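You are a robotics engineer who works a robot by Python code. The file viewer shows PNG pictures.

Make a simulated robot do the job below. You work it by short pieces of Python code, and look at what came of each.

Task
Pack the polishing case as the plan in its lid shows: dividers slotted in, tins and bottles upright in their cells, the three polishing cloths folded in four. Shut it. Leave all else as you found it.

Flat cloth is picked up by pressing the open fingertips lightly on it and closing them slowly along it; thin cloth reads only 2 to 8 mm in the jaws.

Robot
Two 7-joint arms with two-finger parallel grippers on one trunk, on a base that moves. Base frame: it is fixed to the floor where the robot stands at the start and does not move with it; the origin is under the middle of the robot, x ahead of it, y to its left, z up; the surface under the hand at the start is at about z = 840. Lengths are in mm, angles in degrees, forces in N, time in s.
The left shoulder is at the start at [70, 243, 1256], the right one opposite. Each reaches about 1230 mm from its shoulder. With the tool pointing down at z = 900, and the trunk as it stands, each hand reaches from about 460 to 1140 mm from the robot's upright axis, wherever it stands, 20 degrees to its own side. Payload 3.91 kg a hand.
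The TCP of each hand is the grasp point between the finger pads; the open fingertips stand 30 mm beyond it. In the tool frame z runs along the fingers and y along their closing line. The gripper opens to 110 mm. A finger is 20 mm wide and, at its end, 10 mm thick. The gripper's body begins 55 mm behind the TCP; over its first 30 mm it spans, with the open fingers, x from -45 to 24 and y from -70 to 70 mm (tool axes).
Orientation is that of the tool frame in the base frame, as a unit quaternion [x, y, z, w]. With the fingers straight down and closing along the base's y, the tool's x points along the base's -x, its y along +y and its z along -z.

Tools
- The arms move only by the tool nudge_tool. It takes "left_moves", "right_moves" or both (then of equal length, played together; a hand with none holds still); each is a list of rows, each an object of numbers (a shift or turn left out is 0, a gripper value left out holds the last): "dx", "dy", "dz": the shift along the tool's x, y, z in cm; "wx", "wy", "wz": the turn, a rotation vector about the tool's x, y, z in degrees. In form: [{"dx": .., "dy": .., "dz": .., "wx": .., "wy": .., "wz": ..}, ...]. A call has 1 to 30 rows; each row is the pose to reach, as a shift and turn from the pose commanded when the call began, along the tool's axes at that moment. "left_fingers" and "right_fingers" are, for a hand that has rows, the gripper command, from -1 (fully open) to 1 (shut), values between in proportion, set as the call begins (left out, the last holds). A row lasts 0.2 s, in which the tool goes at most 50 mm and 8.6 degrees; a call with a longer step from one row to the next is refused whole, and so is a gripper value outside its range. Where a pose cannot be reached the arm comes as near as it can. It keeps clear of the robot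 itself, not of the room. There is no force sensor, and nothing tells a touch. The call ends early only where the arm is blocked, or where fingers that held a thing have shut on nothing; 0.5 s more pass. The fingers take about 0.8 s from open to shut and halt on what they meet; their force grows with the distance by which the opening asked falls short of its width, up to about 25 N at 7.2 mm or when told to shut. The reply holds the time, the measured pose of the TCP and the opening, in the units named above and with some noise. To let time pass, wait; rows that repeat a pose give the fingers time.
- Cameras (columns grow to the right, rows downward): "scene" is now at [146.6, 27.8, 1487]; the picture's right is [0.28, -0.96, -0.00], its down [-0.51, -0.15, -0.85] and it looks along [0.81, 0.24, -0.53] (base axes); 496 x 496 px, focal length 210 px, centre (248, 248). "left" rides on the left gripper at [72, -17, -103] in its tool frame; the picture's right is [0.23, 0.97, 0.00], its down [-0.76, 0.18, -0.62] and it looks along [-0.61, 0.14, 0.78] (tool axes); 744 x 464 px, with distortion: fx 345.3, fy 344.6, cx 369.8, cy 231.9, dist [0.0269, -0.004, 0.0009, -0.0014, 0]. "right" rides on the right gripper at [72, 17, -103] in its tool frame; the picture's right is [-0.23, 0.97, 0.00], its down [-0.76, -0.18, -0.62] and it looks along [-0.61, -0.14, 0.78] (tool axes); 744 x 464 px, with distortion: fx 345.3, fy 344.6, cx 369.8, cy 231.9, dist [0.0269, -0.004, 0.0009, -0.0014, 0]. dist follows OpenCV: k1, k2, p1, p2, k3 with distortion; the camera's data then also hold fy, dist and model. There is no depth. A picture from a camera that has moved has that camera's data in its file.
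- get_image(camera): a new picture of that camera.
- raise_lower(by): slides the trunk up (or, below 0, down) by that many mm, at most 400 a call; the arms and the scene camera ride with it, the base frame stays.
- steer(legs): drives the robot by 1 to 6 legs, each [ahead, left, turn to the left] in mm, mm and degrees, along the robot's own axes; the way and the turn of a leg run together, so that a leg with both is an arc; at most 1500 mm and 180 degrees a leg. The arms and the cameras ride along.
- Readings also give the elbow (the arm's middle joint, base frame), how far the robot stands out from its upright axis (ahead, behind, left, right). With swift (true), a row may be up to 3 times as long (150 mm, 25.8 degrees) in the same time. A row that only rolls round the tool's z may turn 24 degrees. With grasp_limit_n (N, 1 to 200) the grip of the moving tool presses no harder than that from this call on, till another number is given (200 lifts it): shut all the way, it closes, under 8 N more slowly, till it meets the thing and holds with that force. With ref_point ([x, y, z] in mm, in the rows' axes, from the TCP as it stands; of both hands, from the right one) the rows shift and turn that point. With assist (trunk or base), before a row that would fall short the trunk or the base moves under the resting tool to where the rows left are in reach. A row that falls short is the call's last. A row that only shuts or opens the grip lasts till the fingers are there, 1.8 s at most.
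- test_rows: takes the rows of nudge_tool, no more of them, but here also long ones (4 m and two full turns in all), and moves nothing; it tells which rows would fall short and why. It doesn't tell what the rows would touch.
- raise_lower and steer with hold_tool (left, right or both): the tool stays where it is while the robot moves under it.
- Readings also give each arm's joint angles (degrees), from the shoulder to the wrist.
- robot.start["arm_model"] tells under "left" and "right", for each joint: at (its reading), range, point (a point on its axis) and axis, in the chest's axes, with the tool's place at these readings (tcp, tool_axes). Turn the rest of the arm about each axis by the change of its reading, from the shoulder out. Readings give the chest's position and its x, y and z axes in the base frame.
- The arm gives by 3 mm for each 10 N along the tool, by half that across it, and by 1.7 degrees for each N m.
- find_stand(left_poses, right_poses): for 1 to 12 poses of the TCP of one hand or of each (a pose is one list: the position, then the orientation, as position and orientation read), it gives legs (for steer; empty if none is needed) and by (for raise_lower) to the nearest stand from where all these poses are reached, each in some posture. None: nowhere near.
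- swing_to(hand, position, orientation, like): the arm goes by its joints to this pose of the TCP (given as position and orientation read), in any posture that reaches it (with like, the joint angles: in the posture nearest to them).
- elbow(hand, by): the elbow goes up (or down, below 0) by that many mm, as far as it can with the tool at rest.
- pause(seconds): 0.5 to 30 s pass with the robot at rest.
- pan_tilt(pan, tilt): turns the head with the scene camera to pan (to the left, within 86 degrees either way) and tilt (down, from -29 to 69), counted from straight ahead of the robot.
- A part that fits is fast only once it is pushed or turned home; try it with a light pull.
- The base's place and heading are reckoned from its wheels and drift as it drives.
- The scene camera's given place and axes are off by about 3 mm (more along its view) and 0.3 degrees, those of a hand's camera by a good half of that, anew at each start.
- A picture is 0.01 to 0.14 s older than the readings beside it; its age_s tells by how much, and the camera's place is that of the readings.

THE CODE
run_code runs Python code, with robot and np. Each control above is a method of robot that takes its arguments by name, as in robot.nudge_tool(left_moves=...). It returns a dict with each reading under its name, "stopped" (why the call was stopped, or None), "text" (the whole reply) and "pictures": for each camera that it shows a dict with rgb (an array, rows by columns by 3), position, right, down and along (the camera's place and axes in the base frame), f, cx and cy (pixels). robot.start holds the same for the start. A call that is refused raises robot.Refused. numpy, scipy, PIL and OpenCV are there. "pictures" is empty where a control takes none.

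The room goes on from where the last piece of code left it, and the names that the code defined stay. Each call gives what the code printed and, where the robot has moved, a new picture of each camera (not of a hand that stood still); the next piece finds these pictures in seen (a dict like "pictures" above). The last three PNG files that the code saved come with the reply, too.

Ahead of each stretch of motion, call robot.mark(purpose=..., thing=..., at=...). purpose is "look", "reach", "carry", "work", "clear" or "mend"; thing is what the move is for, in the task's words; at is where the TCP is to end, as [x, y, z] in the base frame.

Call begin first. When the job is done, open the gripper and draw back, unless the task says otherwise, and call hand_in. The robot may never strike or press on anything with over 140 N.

Request:
begin()

```text
The code runs in /workdir/runs/start0.
clock: 0.0
left_position: [483.4, 422.2, 1198.8]
left_orientation: [0.0, 1.0, 0.0, 0.0]
left_gripper_width: 110.2
left_joint angles: [-0.4, 105.9, 12.2, 135.8, 109.0, -86.4, 47.0]
left_elbow: [107.0, 761.0, 1411.0]
right_position: [630.0, -120.8, 1145.3]
right_orientation: [0.0, 1.0, -0.001, 0.0]
right_gripper_width: 110.2
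right_joint angles: [100.3, 45.2, -91.8, 122.1, -81.3, 90.7, -103.2]
right_elbow: [471.0, -600.0, 1327.0]
trunk travel left (down, up): [-701.0, 239.0]
robot x, y, heading: [2.8, -1.7, -0.1]
stands out: [680.0, 270.0, 860.0, 680.0]
chest position: [8.8, 2.3, 1255.0]
chest axes: [[1.0, 0.0, -0.007], [0.0, 1.0, -0.0018], [0.007, 0.0018, 1.0]]
head pan, tilt: [16.3, 31.6]
at 0 s; pictures: scene, right, left
```

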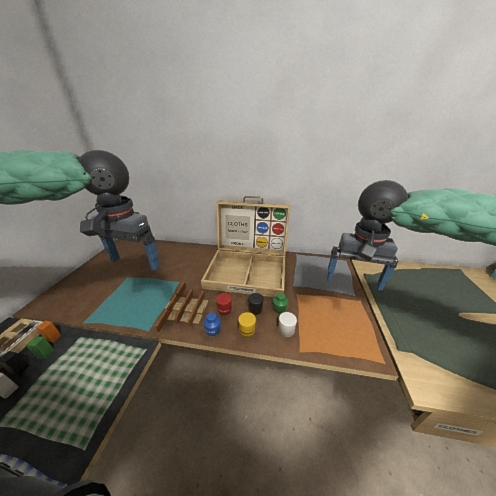

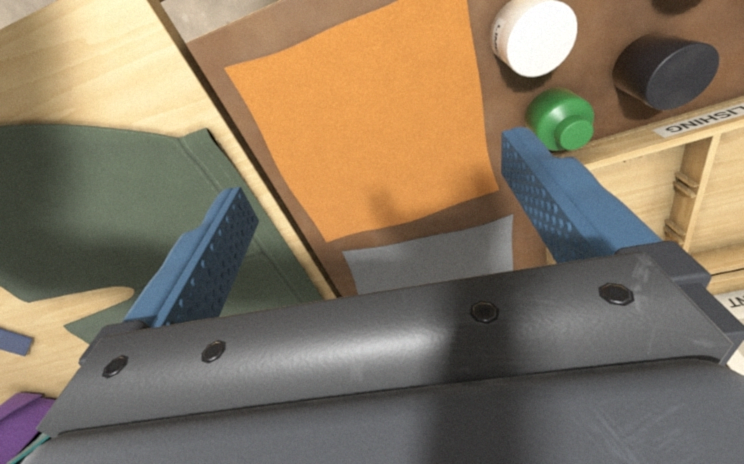

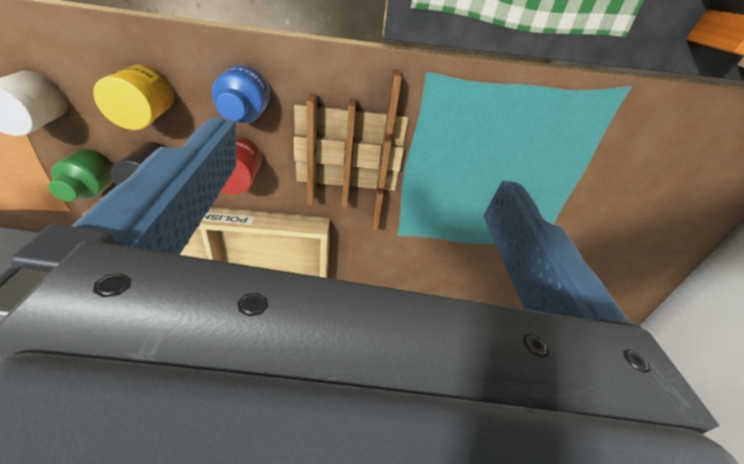

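```python
import cv2, os, json
from PIL import Image
print(os.getcwd())
print(robot.start.keys())
for k,v in robot.start.items():
    if k not in ('pictures','text'): print(k, v)
P=robot.start['pictures']
for c in P:
    print(c,{k:v for k,v in P[c].items() if k!='rgb'})
def crop(img,x0,y0,x1,y1,s,name):
    a=img[y0:y1,x0:x1]
    a=cv2.resize(a,None,fx=s,fy=s,interpolation=cv2.INTER_CUBIC)
    Image.fromarray(a).save(name)
crop(P['scene']['rgb'],190,185,310,305,8,'a.png')
crop(P['scene']['rgb'],70,230,410,390,4,'b.png')
```

```text
/workdir/runs/start0
dict_keys(['stopped', 'text', 'clock', 'left_position', 'left_orientation', 'left_gripper_width', 'left_joint angles', 'left_elbow', 'right_position', 'right_orientation', 'right_gripper_width', 'right_joint angles', 'right_elbow', 'trunk travel left (down, up)', 'robot x, y, heading', 'stands out', 'chest position', 'chest axes', 'head pan, tilt', 'pictures', 'arm_model'])
stopped None
clock 0.0
left_position [483.4, 422.2, 1198.8]
left_orientation [0.0, 1.0, 0.0, 0.0]
left_gripper_width 110.2
left_joint angles [-0.4, 105.9, 12.2, 135.8, 109.0, -86.4, 47.0]
left_elbow [107.0, 761.0, 1411.0]
right_position [630.0, -120.8, 1145.3]
right_orientation [0.0, 1.0, -0.001, 0.0]
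right_gripper_width 110.2
right_joint angles [100.3, 45.2, -91.8, 122.1, -81.3, 90.7, -103.2]
right_elbow [471.0, -600.0, 1327.0]
trunk travel left (down, up) [-701.0, 239.0]
robot x, y, heading [2.8, -1.7, -0.1]
stands out [680.0, 270.0, 860.0, 680.0]
chest position [8.8, 2.3, 1255.0]
chest axes [[1.0, 0.0, -0.007], [0.0, 1.0, -0.0018], [0.007, 0.0018, 1.0]]
head pan, tilt [16.3, 31.6]
arm_model {'left': {'at': [-0.44, 105.86, 12.2, 135.76, 109.04, -86.4, 46.99], 'range': [[-66.0, 170.0], [-23.0, 147.0], [-147.0, 147.0], [2.0, 144.0], [-164.0, 164.0], [-115.0, 115.0], [-172.0, 172.0]], 'point': [[61.2, 153.6, 1.4], [61.2, 240.2, 1.6], [61.2, 396.2, 46.2], [97.5, 758.0, 157.8], [232.4, 664.9, 161.5], [463.9, 417.3, 142.6], [464.7, 417.4, 87.6]], 'axis': [[0.0, -1.0, -0.0018], [1.0, 0.0, -0.0006], [-0.0002, -0.9615, -0.275], [0.2108, 0.2688, -0.9399], [-0.6819, 0.7294, 0.0556], [-0.7309, -0.6824, -0.0119], [-0.0136, -0.0029, 0.9999]], 'slides': [False, False, False, False, False, False, False], 'tcp': [466.5, 417.8, -47.4], 'tool_axes': [[-0.9999, -0.0003, -0.0136], [-0.0003, 1.0, 0.0029], [0.0136, 0.0029, -0.9999]]}, 'right': {'at': [100.25, 45.25, -91.79, 122.08, -81.35, 90.72, -103.23], 'range': [[-66.0, 170.0], [-23.0, 147.0], [-147.0, 147.0], [2.0, 144.0], [-164.0, 164.0], [-115.0, 115.0], [-172.0, 172.0]], 'point': [[61.2, -158.2, 0.9], [61.2, -244.8, 0.7], [173.4, -360.0, 21.6], [461.5, -602.9, 74.2], [533.6, -455.8, 83.1], [611.2, -125.4, 89.2], [611.9, -125.3, 34.2]], 'axis': [[0.0, -1.0, -0.0018], [0.1849, 0.0018, -0.9828], [0.6919, -0.7104, 0.1289], [-0.163, 0.0201, 0.9864], [0.2285, 0.9734, 0.0179], [-0.9734, 0.2288, -0.013], [0.0139, 0.0022, -0.9999]], 'slides': [False, False, False, False, False, False, False], 'tcp': [613.8, -125.0, -100.8], 'tool_axes': [[-0.9999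, 0.0, -0.0139], [-0.0001, 1.0, 0.0022], [0.0139, 0.0022, -0.9999]]}}
scene {'position': array([ 146.6,   27.8, 1487. ]), 'right': array([ 2.802e-01, -9.599e-01, -2.000e-04]), 'down': array([-0.5087, -0.1483, -0.8481]), 'along': array([ 0.8141,  0.2377, -0.5299]), 'f': 210.4, 'cx': 248.0, 'cy': 248.0, 'age_s': 0.034}
right {'position': array([ 557.2, -104.3, 1248.2]), 'right': array([ 0.2281,  0.9737, -0.0019]), 'down': array([ 0.7619, -0.1773,  0.6229]), 'along': array([ 0.6063, -0.1435, -0.7823]), 'f': 345.3, 'cx': 369.8, 'cy': 231.9, 'fy': 344.6, 'dist': array([ 0.0269, -0.004 ,  0.0009, -0.0014,  0.    ]), 'model': 'radial', 'age_s': 0.014}
left {'position': array([ 410.7,  405.6, 1301.2]), 'right': array([-2.269e-01,  9.739e-01, -4.000e-04]), 'down': array([0.7624, 0.1779, 0.6222]), 'along': array([ 0.606 ,  0.1409, -0.7829]), 'f': 345.3, 'cx': 369.8, 'cy': 231.9, 'fy': 344.6, 'dist': array([ 0.0269, -0.004 ,  0.0009, -0.0014,  0.    ]), 'model': 'radial', 'age_s': 0.044}
at 0 s; pictures: a.png, b.png
```

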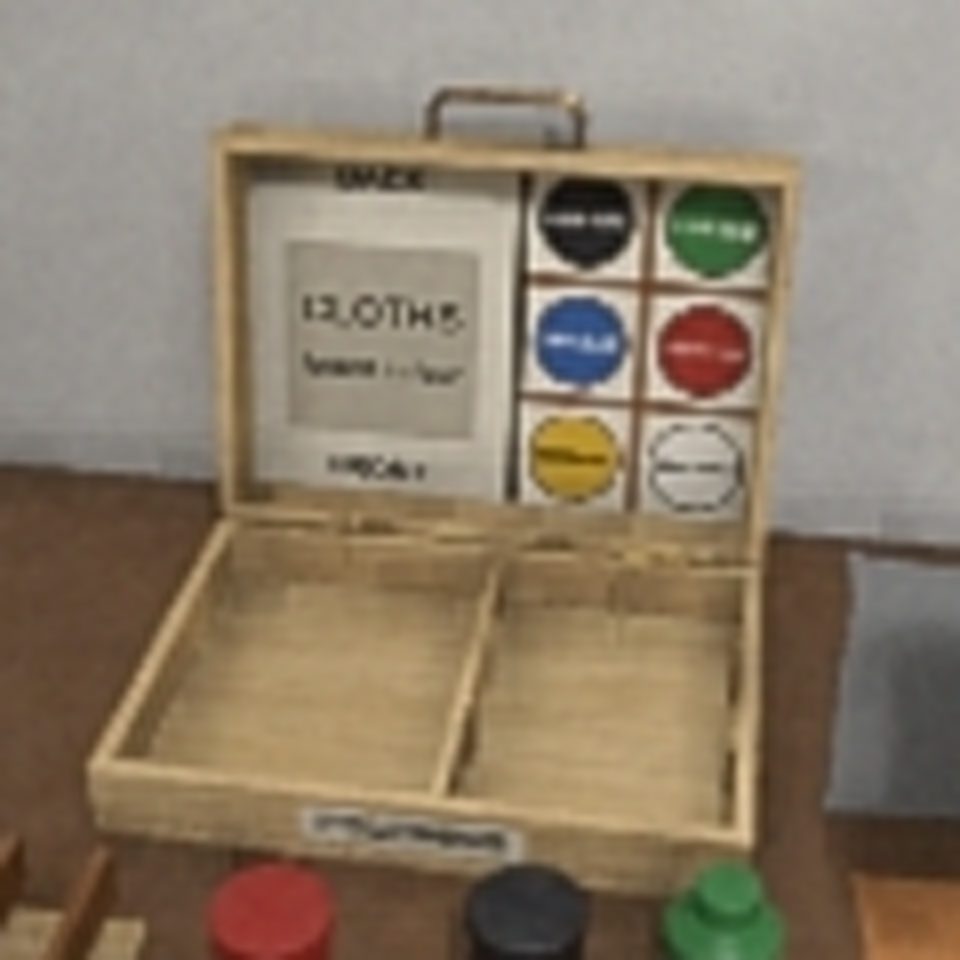

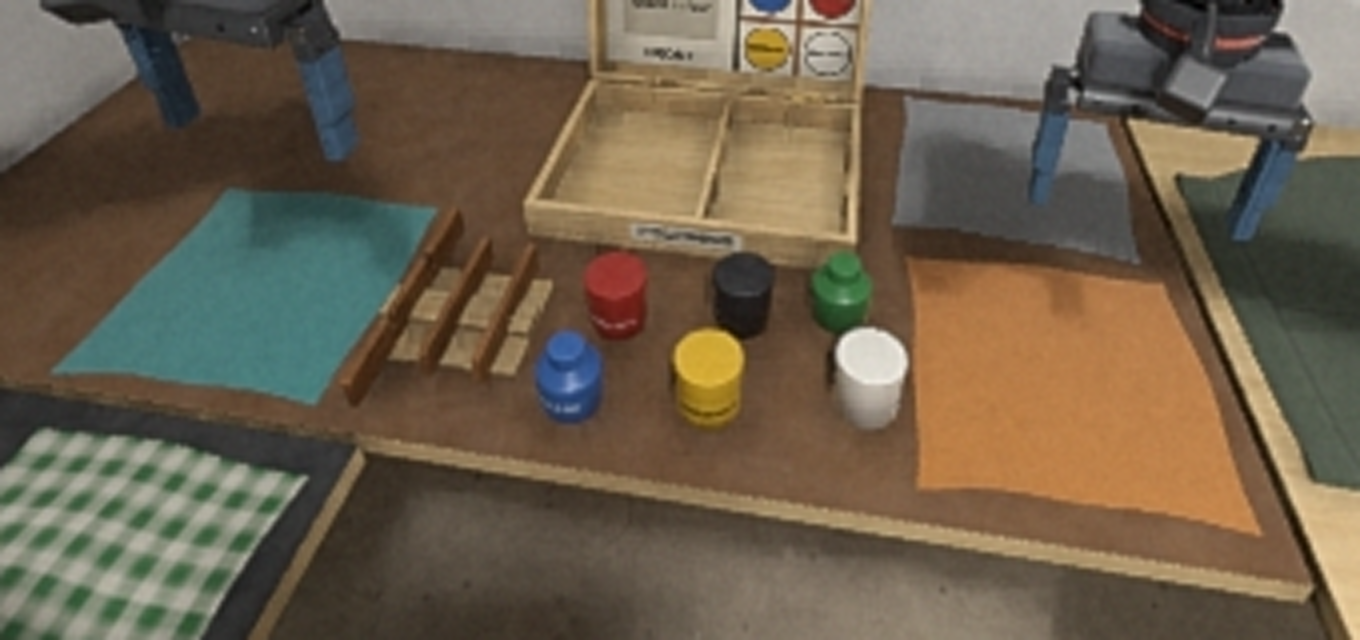

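```python
from scipy.spatial.transform import Rotation as Rot
def K(p):
    return np.array([[p['f'],0,p['cx']],[0,p.get('fy',p['f']),p['cy']],[0,0,1.]])
def Rm(p):
    R=np.array([p['right'],p['down'],p['along']],float)
    u,_,vt=np.linalg.svd(R); return u@vt
def ray(p,u,v):
    if 'dist' in p:
        q=cv2.undistortPoints(np.array([[[u,v]]],float),K(p),np.array(p['dist'],float))[0,0]
    else:
        q=np.array([(u-p['cx'])/p['f'],(v-p['cy'])/p['f']])
    d=Rm(p).T@np.array([q[0],q[1],1.]); return d/np.linalg.norm(d)
def onz(p,u,v,z):
    d=ray(p,u,v); o=np.array(p['position'],float); return o+d*(z-o[2])/d[2]
def proj(p,X):
    X=np.atleast_2d(np.array(X,float)); c=(X-np.array(p['position']))@Rm(p).T
    dist=np.array(p['dist'],float) if 'dist' in p else np.zeros(5)
    uv,_=cv2.projectPoints(c.reshape(-1,1,3),np.zeros(3),np.zeros(3),K(p),dist)
    return uv.reshape(-1,2)
def tri(obs):
    A=np.zeros((3,3));b=np.zeros(3)
    for p,u,v in obs:
        d=ray(p,u,v);M=np.eye(3)-np.outer(d,d);A+=M;b+=M@np.array(p['position'])
    X=np.linalg.solve(A,b)
    return X.round(1),[ (proj(p,X)[0]-[u,v]).round(1) for p,u,v in obs]
def ortho(p,z,x0,x1,y0,y1,s=2,name=None,grid=50):
    # top view, image up = +x, left = +y
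    xs=np.arange(x1,x0,-1/s); ys=np.arange(y1,y0,-1/s)
    X,Y=np.meshgrid(xs,ys,indexing='ij')
    pts=np.stack([X,Y,np.full_like(X,z)],-1).reshape(-1,3)
    c=(pts-np.array(p['position']))@Rm(p).T
    bad=c[:,2]<1
    c[bad,2]=1
    x=c[:,0]/c[:,2];y=c[:,1]/c[:,2]
    if 'dist' in p:
        k1,k2,p1,p2,k3=p['dist'];r2=x*x+y*y
        bad|=r2>3
        f=1+k1*r2+k2*r2*r2
        x,y=x*f+2*p1*x*y+p2*(r2+2*x*x),y*f+p1*(r2+2*y*y)+2*p2*x*y
    u=x*p['f']+p['cx'];v=y*p.get('fy',p['f'])+p['cy']
    u[bad]=-100
    im=cv2.remap(p['rgb'],u.reshape(X.shape).astype(np.float32),v.reshape(X.shape).astype(np.float32),cv2.INTER_CUBIC)
    im=np.ascontiguousarray(im)
    if grid:
        ov=im.copy()
        for gx in np.arange(np.ceil(x0/grid)*grid,x1,grid):
            r=int(round((x1-gx)*s));cv2.line(ov,(0,r),(im.shape[1],r),(255,255,255),1);cv2.putText(im,str(int(gx)),(2,r-2),0,0.45,(255,255,0),1);cv2.putText(ov,str(int(gx)),(2,r-2),0,0.45,(255,255,0),1)
        for gy in np.arange(np.ceil(y0/grid)*grid,y1,grid):
            c_=int(round((y1-gy)*s));cv2.line(ov,(c_,0),(c_,im.shape[0]),(255,255,255),1);cv2.putText(im,str(int(gy)),(c_+2,12),0,0.45,(255,255,0),1);cv2.putText(ov,str(int(gy)),(c_+2,12),0,0.45,(255,255,0),1)
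        im=cv2.addWeighted(im,0.7,ov,0.3,0)
    if name: Image.fromarray(im).save(name)
    return im
def zoom(p,x0,y0,x1,y1,s,name,tick=10,pts=None):
    a=p['rgb'][y0:y1,x0:x1]
    a=np.ascontiguousarray(cv2.resize(a,None,fx=s,fy=s,interpolation=cv2.INTER_CUBIC))
    if tick:
      for u in range((x0//tick+1)*tick,x1,tick):
        c=int((u-x0+0.5)*s);cv2.line(a,(c,0),(c,8),(255,255,0),1)
        if (u//tick)%2==0 or s*tick>45: cv2.putText(a,str(u),(c-12,20),0,0.4,(255,255,0),1)
      for v in range((y0//tick+1)*tick,y1,tick):
        c=int((v-y0+0.5)*s);cv2.line(a,(0,c),(8,c),(255,255,0),1)
        if (v//tick)%2==0 or s*tick>45: cv2.putText(a,str(v),(10,c+4),0,0.4,(255,255,0),1)
    if pts is not None:
        for u,v in proj(p,pts):
            cv2.drawMarker(a,(int((u-x0+0.5)*s),int((v-y0+0.5)*s)),(255,0,255),cv2.MARKER_CROSS,9,1)
    Image.fromarray(a).save(name)
S0,R0,L0=P['scene'],P['right'],P['left']
ortho(S0,840,400,1150,-450,900,1,'a.png')
zoom(L0,200,50,440,290,5,'b.png')
zoom(R0,480,0,744,300,4,'c.png')
```

```text
at 0 s; pictures: a.png, b.png, c.png
```

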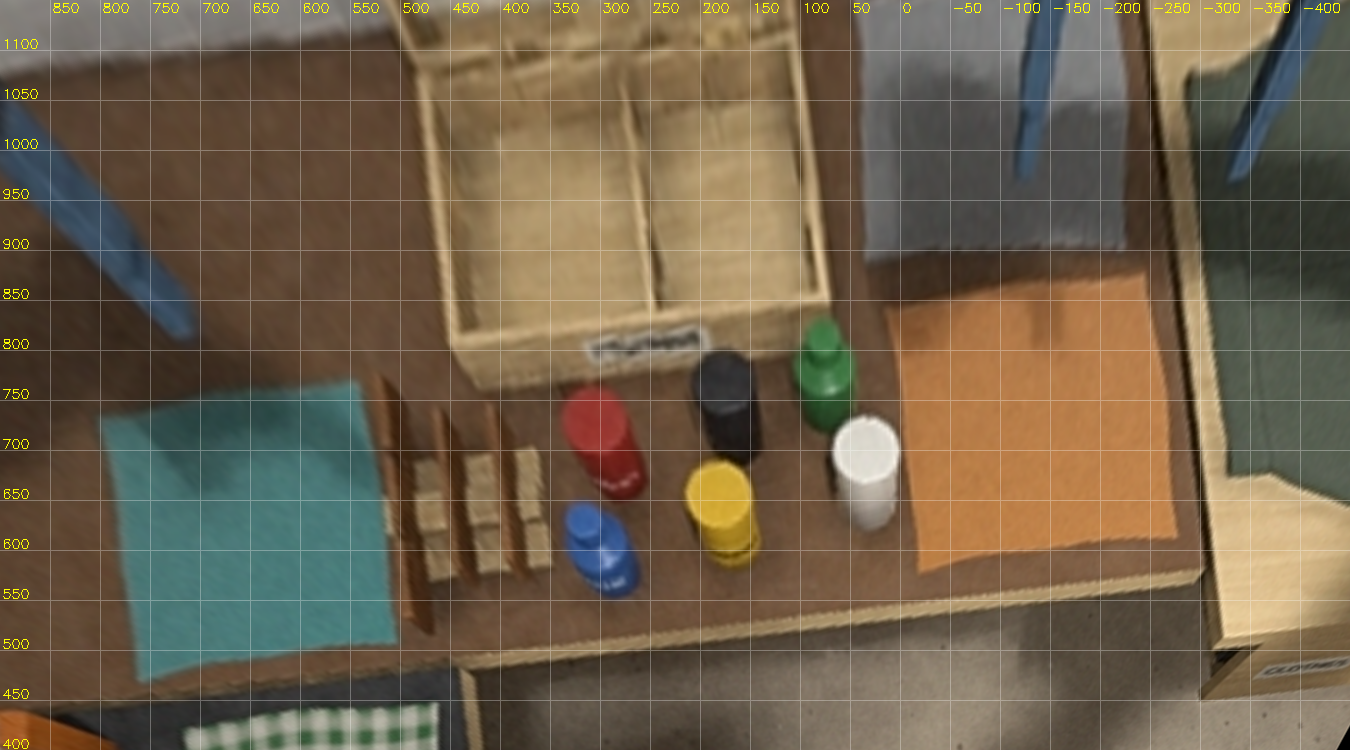

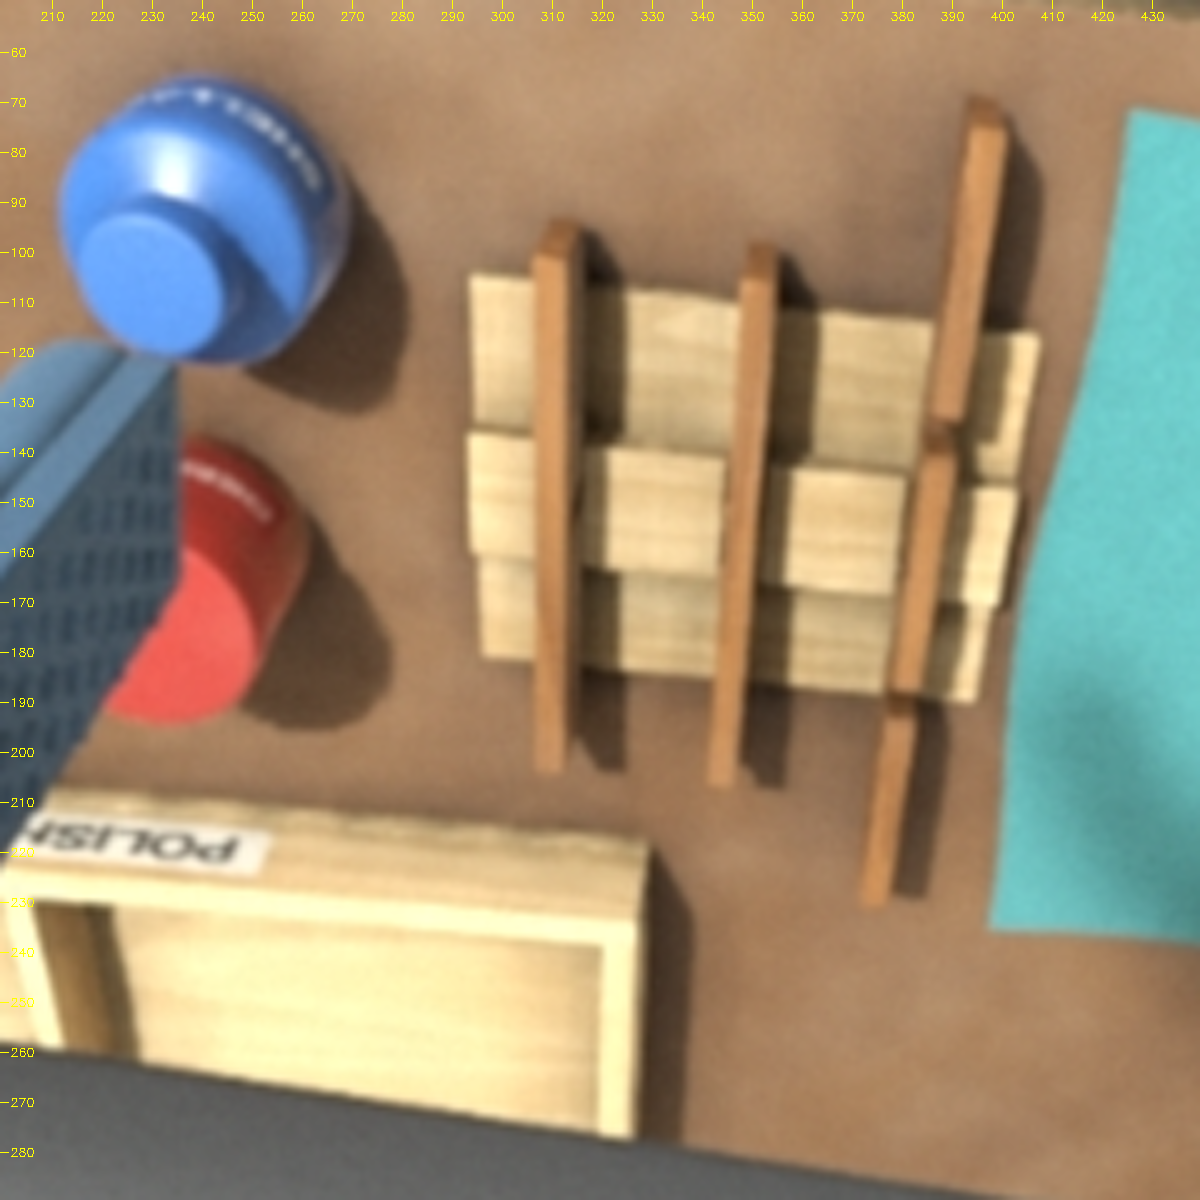

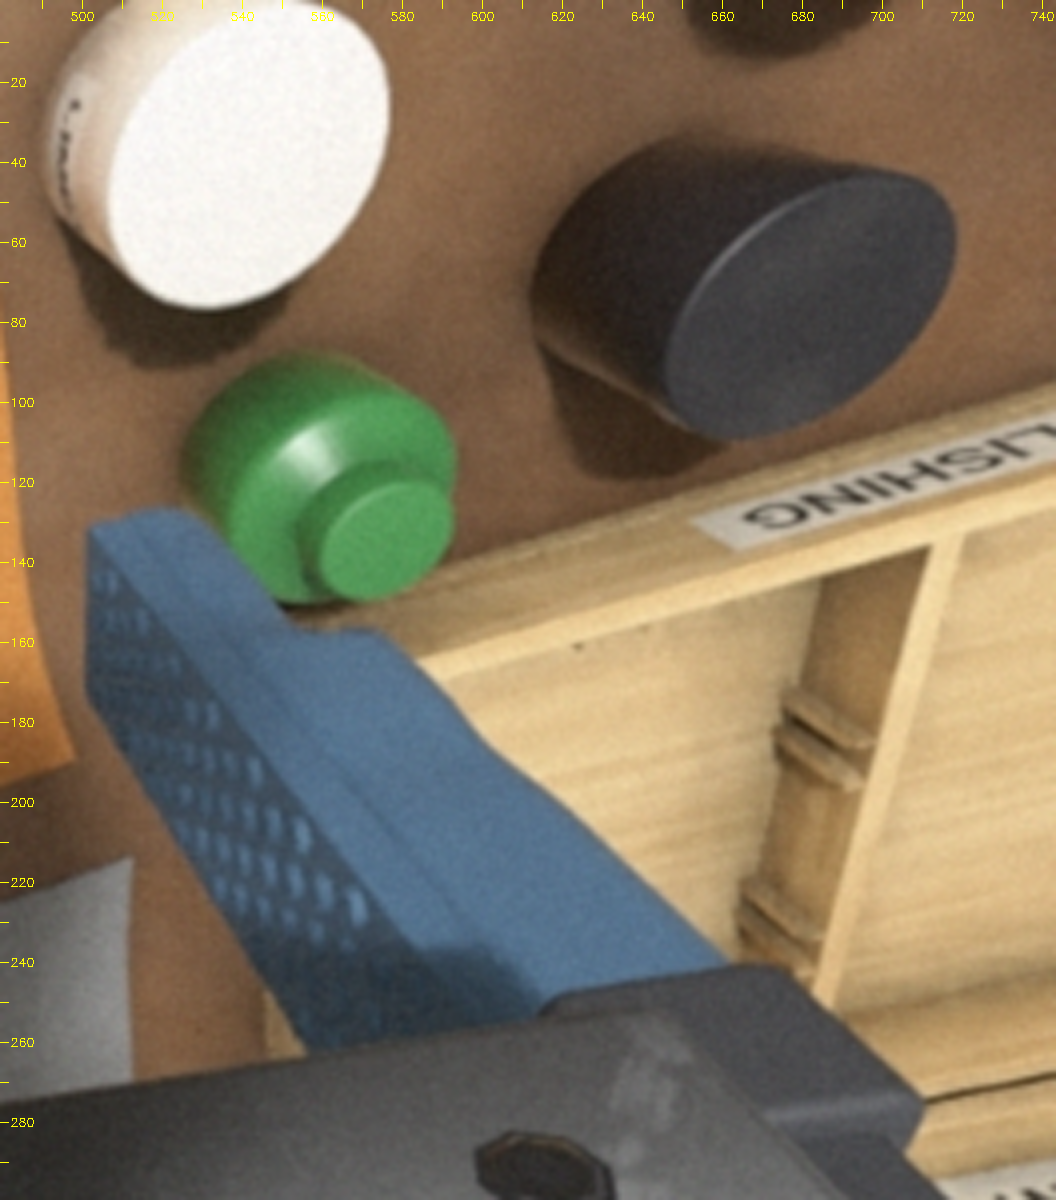

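```python
def grab(cam,n=4):
    ps=[robot.get_image(camera=cam)['pictures'][cam] for i in range(n)]
    p=dict(ps[-1]); p['rgb']=np.mean([q['rgb'].astype(np.float32) for q in ps],0).round().astype(np.uint8)
    for k in ('position','right','down','along'): p[k]=np.mean([q[k] for q in ps],0)
    return p
S1=grab('scene',6);L1=grab('left',3);R1=grab('right',3)
print(S1['position'],L1['position'],R1['position'])
zoom(S1,195,190,300,300,10,'a.png',tick=5)
zoom(S1,155,275,305,345,9,'b.png',tick=5)
zoom(L1,0,40,300,290,4,'c.png')
```

```text
[ 146.6   27.8 1487. ] [ 410.7  405.6 1301.2] [ 557.2 -104.3 1248.2]
at 0 s; pictures: a.png, b.png, c.png
```

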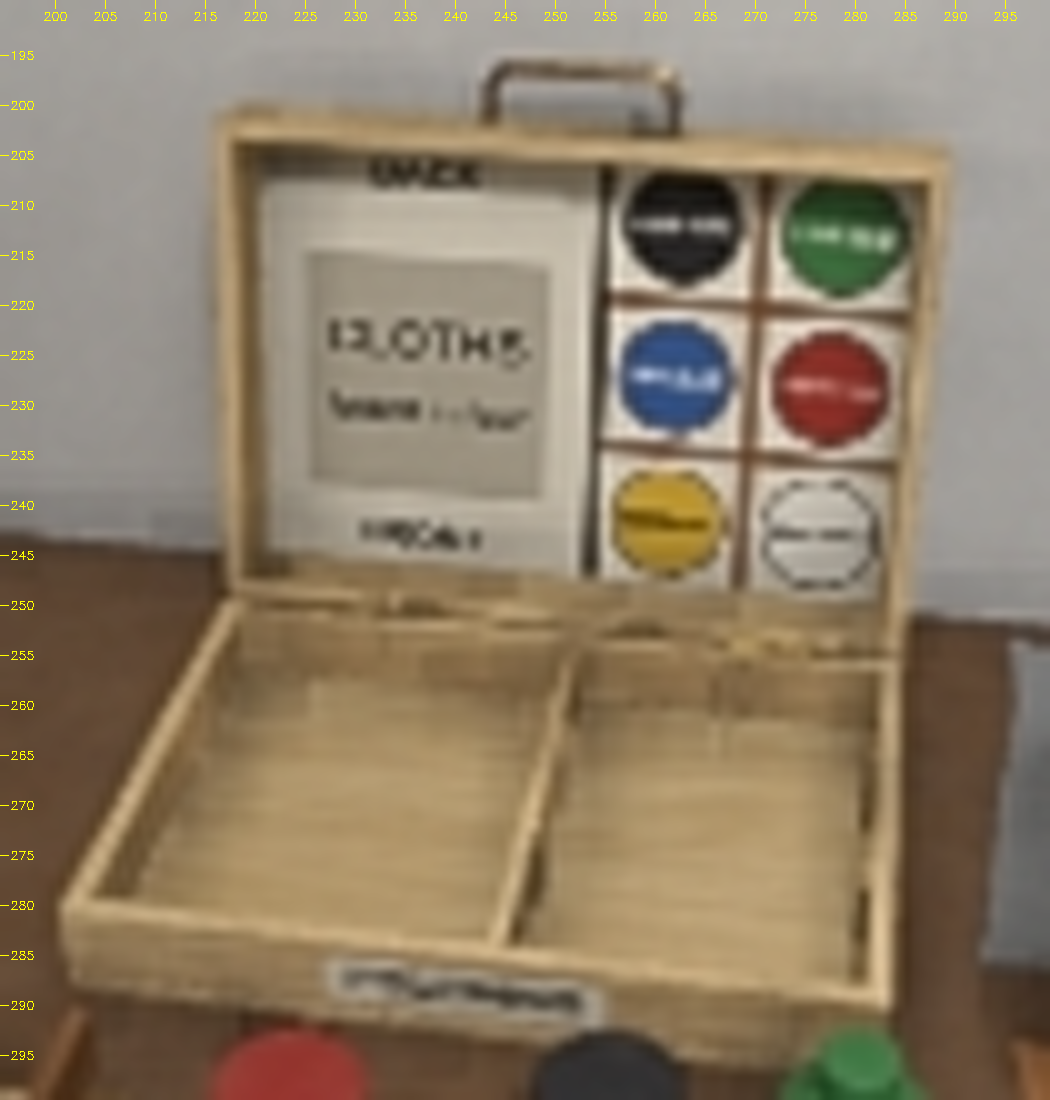

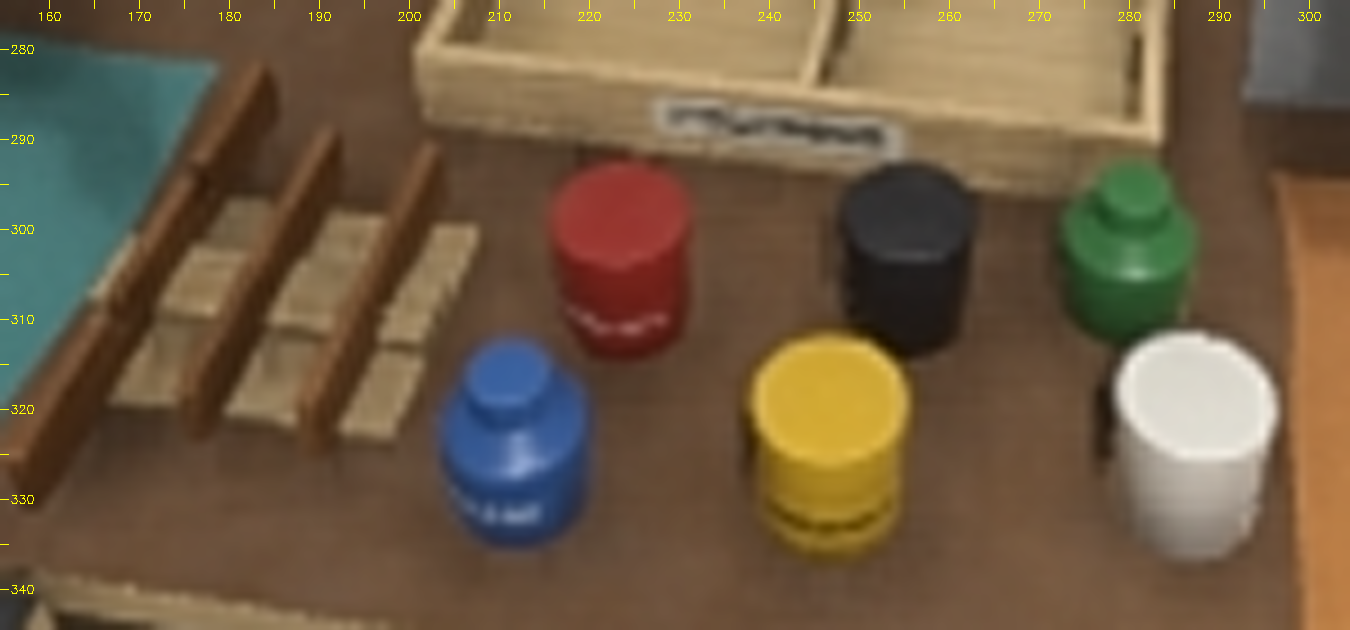

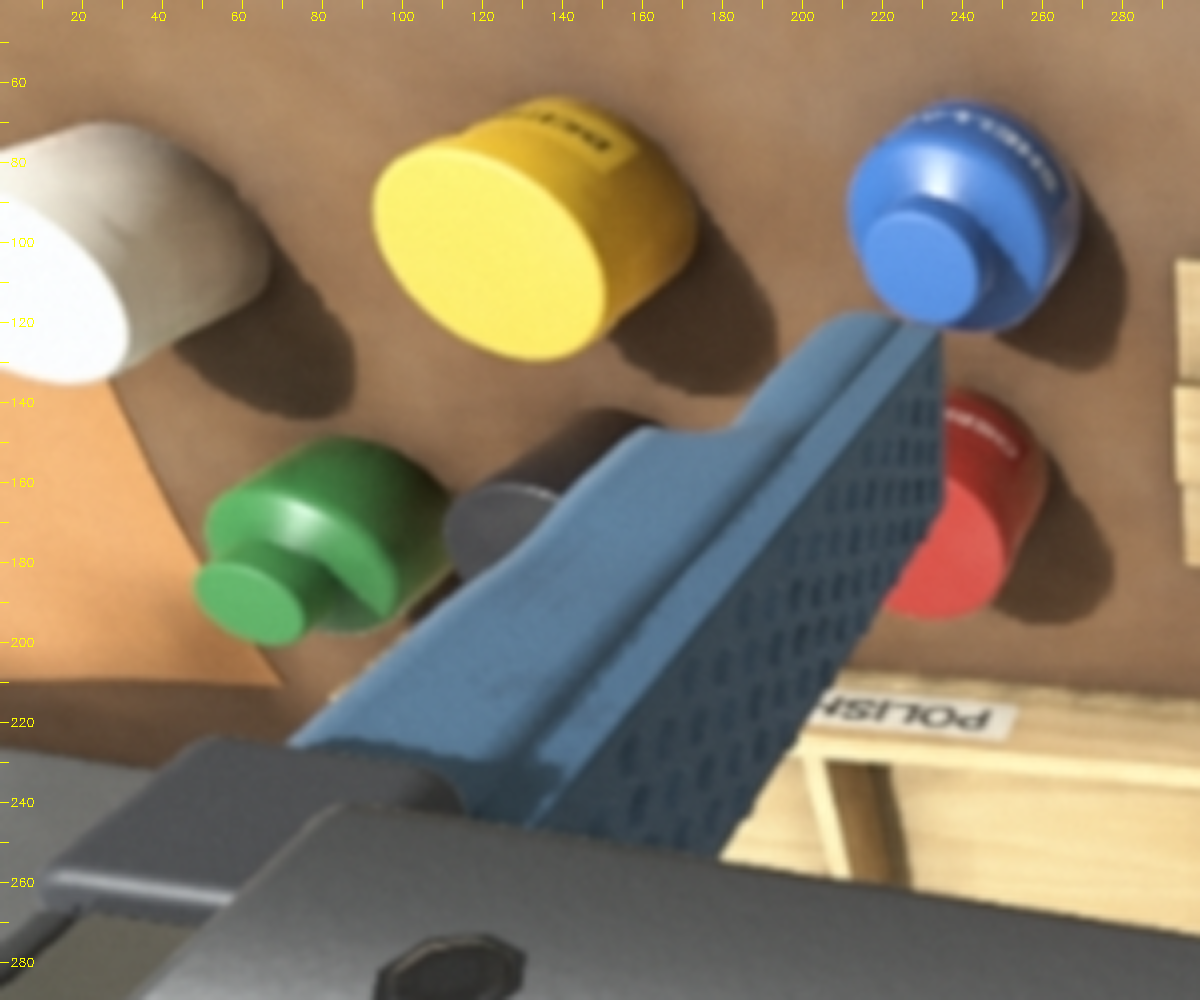

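```python
print('orange corner',tri([(L1,69.5,211),(R1,498,189.5)]),tri([(L1,69.5,211),(R1,498,189.5),(S1,296.3,293.5)]))
print('green',tri([(L1,61.7,190.3),(R1,575.5,134.3)]),tri([(L1,61.7,190.3),(R1,575.5,134.3),(S1,280.6,295.2)]))
print('blue',tri([(L1,229.7,106.3),(S1,211,315.8)]))
print('yellow',tri([(L1,121.7,103),(S1,246.8,319)]))
print('white',tri([(R1,541.5,37),(S1,287.4,318.4)]))
print('black',tri([(R1,682,75.5),(S1,255.3,298)]))
print('case FL top',tri([(L1,327,234),(S1,200.7,279.8)]))
print('case FL bot',tri([(L1,329.3,218),(S1,201.7,287.7)]))
print('mid wall front', tri([(L1,203,229),(R1,716.5,134.3)]),tri([(L1,203,229),(R1,716.5,134.3),(S1,244.5,284)]))
print('long near',tri([(L1,396.8,74),(S1,156.3,326)]),'far',tri([(L1,374.3,230.7),(S1,183.3,281.3)]))
print('s1 near',tri([(L1,351.5,105),(S1,175.8,318.6)]),'far',tri([(L1,343.7,207),(S1,190.8,288.8)]))
print('s2 near',tri([(L1,309.8,100.7),(S1,188.8,320.6)]),'far',tri([(L1,309.5,204),(S1,202.3,290.4)]))
print('teal corner',tri([(L1,397.5,235.5),(S1,178.8,281.7)]))
for nm,(u,v) in dict(near=(396.8,74),n1a=(389,133.7),n1b=(387,139.5),n2a=(380.5,187.5),n2b=(379.8,192),far=(374.3,230.7)).items(): print(nm,onz(L1,u,v,884).round(1))
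print(robot.find_stand(left_poses=[[640,480,880,0,1,0,0],[900,170,900,0,1,0,0],[480,760,865,0,1,0,0]],right_poses=[[1150,-200,865,0,1,0,0],[600,-20,865,0,1,0,0],[1000,130,900,0,1,0,0]])['text'])
```

```text
orange corner (array([839.9,   9.2, 837.4]), [array([0. , 1.4]), array([-0.5, -1.5])]) (array([839.3,  11.4, 840.3]), [array([0.2, 2.4]), array([ 1.7, -1.1]), array([0.6, 0.8])])
green (array([743.3,  67.2, 905.2]), [array([0.1, 1.7]), array([-0.7, -2. ])]) (array([743.1,  69.4, 906.8]), [array([1. , 2.5]), array([ 2.4, -2.1]), array([0.8, 0.6])])
blue (array([573.8, 283.9, 914. ]), [array([-0.6,  1. ]), array([-0.2,  0.3])])
yellow (array([601.7, 165.6, 905.6]), [array([-0.5,  1. ]), array([-0.2,  0.3])])
white (array([648.7,  32.2, 898.2]), [array([2.2, 1. ]), array([0.4, 0.5])])
black (array([714.7, 164. , 894.2]), [array([1.3, 0.9]), array([0.1, 0.3])])
case FL top (array([749.4, 415.9, 893.7]), [array([-1. ,  2.2]), array([-0.4,  0.8])])
case FL bot (array([749.1, 415.9, 850.7]), [array([-0.6,  1.3]), array([-0.3,  0.5])])
mid wall front (array([794.4, 229.3, 877.4]), [array([-0. ,  1.3]), array([-0.7, -1.8])]) (array([794.4, 230.6, 878.9]), [array([0.4, 2.1]), array([ 1.8, -1.5]), array([0.4, 0.6])])
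long near (array([505.8, 458.3, 883. ]), [array([-0.7,  0.7]), array([-0.3,  0.2])]) far (array([726.6, 485.4, 890.3]), [array([-0.4,  0.8]), array([-0.2,  0.3])])
s1 near (array([553.7, 414.9, 878.5]), [array([-0.9,  1.2]), array([-0.4,  0.4])]) far (array([695.1, 432.3, 889.3]), [array([-0.5,  0.9]), array([-0.2,  0.3])])
s2 near (array([559.4, 365.8, 878.7]), [array([-0.5,  0.8]), array([-0.2,  0.2])]) far (array([701.7, 383.8, 887.7]), [array([-0.3,  0.7]), array([-0.1,  0.2])])
teal corner (array([756.9, 533.4, 851.5]), [array([-0.3,  0.5]), array([-0.1,  0.2])])
near [504.7 458.7 884. ]
n1a [574.3 468.4 884. ]
n1b [582.3 467.9 884. ]
n2a [652.8 477.2 884. ]
n2b [660.1 478.1 884. ]
far [729.8 486.9 884. ]
legs: [[300.0, -75.0, 0.0]]
by: 0.0
at 0 s; pictures: scene
```

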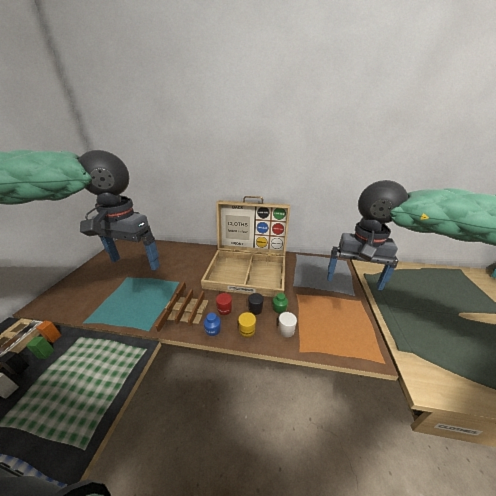

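```python
R0q=Rot.from_quat([0,1,0,0])
def RZ(yaw,tilt=0,roll=0):
    # tilt>0: fingertips lean towards the hand's 'ahead' (tool -x); roll>0: fingertips lean towards tool +y
    return Rot.from_euler('z',yaw,degrees=True)*R0q*Rot.from_euler('y',-tilt,degrees=True)*Rot.from_euler('x',-roll,degrees=True)
last=dict(robot.start)
def pose(h,r=None):
    r=r or last
    return np.array(r[h+'_position'],float),Rot.from_quat(r[h+'_orientation'])
cmd={h:pose(h) for h in ('left','right')}
def grab(cam,n=3):
    rs=[robot.get_image(camera=cam) for i in range(n)]
    ps=[r['pictures'][cam] for r in rs]
    p=dict(ps[-1]); p['rgb']=np.mean([q['rgb'].astype(np.float32) for q in ps],0).round().astype(np.uint8)
    for k in ('position','right','down','along'): p[k]=np.mean([q[k] for q in ps],0)
    p['cam']=cam
    if cam+'_position' in rs[-1]:
        p['tcp']=np.mean([r[cam+'_position'] for r in rs],0); p['R']=Rot.from_quat([r[cam+'_orientation'] for r in rs]).mean(); p['w']=np.mean([r[cam+'_gripper_width'] for r in rs])
    return p
r=robot.get_image(camera='left'); print(r.keys()); print(r['text'])
for p,h in ((L1,'left'),(R1,'right')):
    t,R=pose(h); p['cam']=h;p['tcp']=t;p['R']=R;p['w']=110.2
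    print(h,R.inv().apply(p['position']-t),R.inv().apply(Rm(p)))
S1['cam']='scene'
def tips(p,w=None):
    w=w or p['w']
    return p['tcp']+p['R'].apply([[sx*10,sy*(w/2+d),z] for sx in(-1,1) for sy in (-1,1) for d,z in ((0,30),(10,30),(0,0))])
zoom(L1,150,100,270,220,8,'a.png',pts=tips(L1))
zoom(L1,460,160,580,280,8,'b.png',pts=tips(L1))
```

```text
dict_keys(['stopped', 'text', 'taken', 'pictures'])
taken
left [  72.7  -16.6 -102.4] [[ 2.26921742e-01  9.73912917e-01  3.92617973e-04]
 [-7.62400933e-01  1.77890262e-01 -6.22173506e-01]
 [-6.06012657e-01  1.40885363e-01  7.82879284e-01]]
right [  72.8          16.29416721 -102.93279417] [[-2.28080203e-01  9.73642344e-01 -7.95649031e-05]
 [-7.61903092e-01 -1.78530186e-01 -6.22599912e-01]
 [-6.06203843e-01 -1.41942094e-01  7.82540314e-01]]
at 0 s; pictures: a.png, b.png
```

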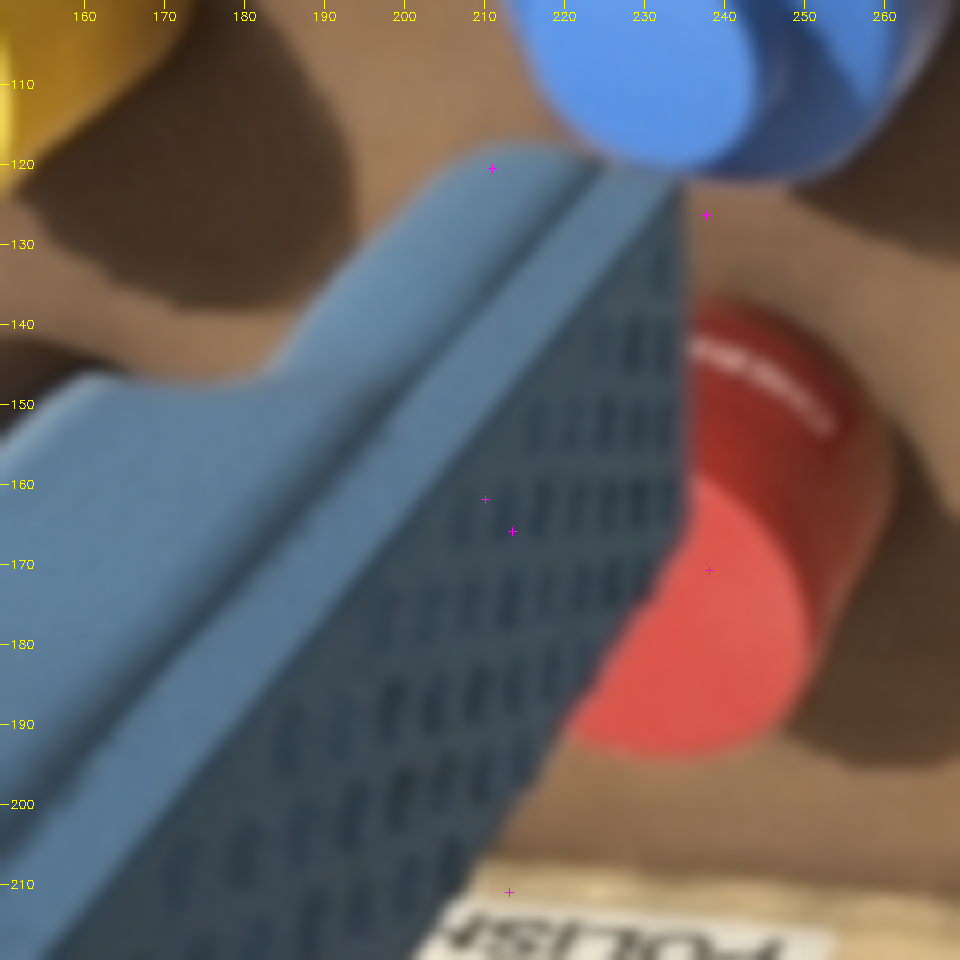

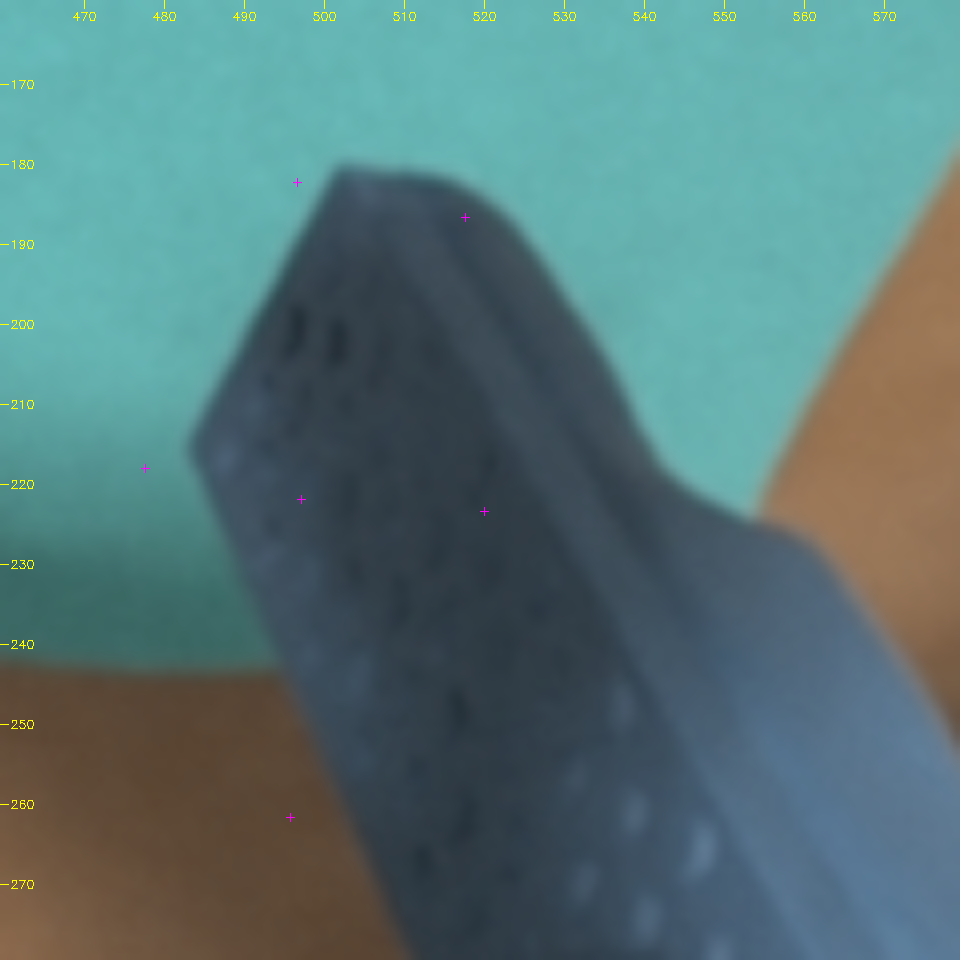

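```python
from scipy.spatial.transform import Slerp
def densify(p0,R0_,wps,rad=40):
    pts=[np.array(p0,float)]+[np.array(w[0],float) for w in wps]
    Rs=[R0_]
    for w in wps: Rs.append(w[1] if (len(w)>1 and w[1] is not None) else Rs[-1])
    n=len(pts)
    sl=Slerp(np.arange(n),Rot.concatenate(Rs))
    def lin(t):
        i=min(int(t),n-2);f=t-i;return pts[i]*(1-f)+pts[i+1]*f
    ts=np.linspace(0,n-1,100*(n-1)+1)
    Pp=np.array([lin(t) for t in ts])
    for i in range(1,n-1):
        la=np.linalg.norm(pts[i]-pts[i-1]);lb=np.linalg.norm(pts[i+1]-pts[i])
        r_=wps[i-1][2] if len(wps[i-1])>2 else rad
        if la<1e-3 or lb<1e-3 or r_<=0: continue
        a=min(0.5,r_/la);b=min(0.5,r_/lb)
        A=lin(i-a);B=lin(i+b)
        m=(ts>=i-a)&(ts<=i+b)
        s=np.where(ts[m]<i,0.5*(ts[m]-(i-a))/a,0.5+0.5*(ts[m]-i)/b)[:,None]
        Pp[m]=(1-s)**2*A+2*s*(1-s)*pts[i]+s*s*B
    return Pp,sl(ts)
def plan(h,wps,v,w,rad):
    Pp,Rs=densify(cmd[h][0],cmd[h][1],wps,rad)
    dp=np.linalg.norm(np.diff(Pp,axis=0),axis=1); da=np.degrees((Rs[:-1].inv()*Rs[1:]).magnitude())
    T=np.concatenate([[0],np.cumsum(np.maximum(np.maximum(dp/v,da/w),1e-9))])
    return Pp,Rs,T
def profile(n,ea=1.5,eb=2.0):
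    k=np.arange(n)+0.5
    sp=np.minimum(1,np.minimum(k/ea+0.1,(n-k)/eb+0.05))
    return np.cumsum(sp)/sp.sum(),sp.sum()
def torows(h,poses):
    p0,Rc=cmd[h];rows=[]
    for p,R in poses:
        d=Rc.inv().apply(np.array(p,float)-p0)/10; wv=(Rc.inv()*R).as_rotvec(degrees=True)
        rows.append(dict(dx=float(d[0]),dy=float(d[1]),dz=float(d[2]),wx=float(wv[0]),wy=float(wv[1]),wz=float(wv[2])))
    return rows
def yawof(R):
    a=R.apply([0,1,0]);return np.degrees(np.arctan2(-a[0],a[1]))
def report(r,hs=('left','right')):
    for h in hs:
        p,R=pose(h,r)
        print(h,p,'err',(p-cmd[h][0]).round(1),'rot',(R*cmd[h][1].inv()).as_rotvec(degrees=True).round(2),'yaw',round(yawof(R),2),'w',r[h+'_gripper_width'],'J',r[h+'_joint angles'],'elb',r[h+'_elbow'])
    print('t',r['clock'],'stopped',r['stopped'],'chest',r['chest position'])
def run(poses,lf=None,rf=None,test=False,quiet=False,**kw):
    global last
    a={h+'_moves':torows(h,poses[h]) for h in poses}
    if test:
        r=robot.test_rows(**a);print(len(list(poses.values())[0]),'rows:',r['text']);return r
    for h,f in (('left',lf),('right',rf)):
        if f is not None: a[h+'_fingers']=float(np.clip(1-f/55,-1,1))
    r=robot.nudge_tool(**a,**kw); last=r
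    for h in poses: cmd[h]=(np.array(poses[h][-1][0],float),poses[h][-1][1])
    if not quiet or r['stopped']: report(r,list(poses))
    if r['stopped']:
        print('STOPPED',r['text'])
        for h in poses: cmd[h]=pose(h,r)
    return r
def mkposes(left=None,right=None,v=220,w=40,rad=40,hold=0,pre=0,nmin=1):
    pl={h:plan(h,x,v,w,rad) for h,x in (('left',left),('right',right)) if x is not None}
    Tm=max(x[2][-1] for x in pl.values())
    n=nmin
    while profile(n)[1]*0.2<Tm: n+=1
    fr=profile(n)[0];poses={}
    for h,(Pp,Rs,T) in pl.items():
        tt=np.clip(fr*T[-1],0,T[-1])
        ps=np.stack([np.interp(tt,T,Pp[:,k]) for k in range(3)],1); rs=Slerp(T,Rs)(tt)
        poses[h]=[cmd[h]]*pre+[(ps[i],rs[i]) for i in range(n)]+[(ps[-1],rs[-1])]*hold
    return poses
def move(left=None,right=None,lf=None,rf=None,v=220,w=40,rad=40,hold=0,pre=0,nmin=1,test=False,quiet=False,**kw):
    poses=mkposes(left,right,v,w,rad,hold,pre,nmin)
    n=len(list(poses.values())[0])
    if test and n>30:
        idx=np.linspace(0,n-1,30).round().astype(int); poses={h:[poses[h][i] for i in idx] for h in poses}; n=30
    for i in range(0,n,30):
        r=run({h:poses[h][i:i+30] for h in poses},lf if i==0 else None,rf if i==0 else None,test,quiet,**kw)
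        if r.get('stopped'): break
    return r
def grip(h,wd,**kw):
    return run({h:[cmd[h]]},**{('lf' if h=='left' else 'rf'):wd},**kw)
def snap(h,n=3):
    p=grab(h,n)
    if h!='scene': p['tcp'],p['R']=pose(h);p['w']=last[h+'_gripper_width']
    return p
move(left=[([617,472.7,1000],RZ(7.1)),([617,472.7,897],None),([617,472.7,1000],None),([800,250,1060],None),([895,150,960],None),([895,150,897],None)],test=True)
robot.mark(purpose='reach',thing='long divider',at=[617,473,898])
r=move(left=[([617,472.7,1060],RZ(7.1)),([617,472.7,1000],None)],lf=38)
L2=snap('left')
zoom(L2,150,0,600,290,3,'a.png')
```

```text
23 rows: left hand would fall short: row 19, 20, 21, 22, 23 (row 19: joint 1, 2 at its end (1 is at the shoulder); short by 23.0 mm and 0.0 degrees; another posture of the arm reaches the last pose; with assist the robot looks for a place from which the rows are in reach)
left [ 615.2  472.1 1001.7] err [-1.8 -0.6  1.7] rot [ 0.11  0.01 -0.1 ] yaw 7.0 w 37.8 J [-35.8, 116.6, 16.3, 120.1, 98.4, -60.3, 47.0] elb [246.0, 721.0, 1439.0]
t 2.8 stopped None chest [10.2, 2.2, 1255.0]
at 3 s; pictures: scene, left, a.png
```

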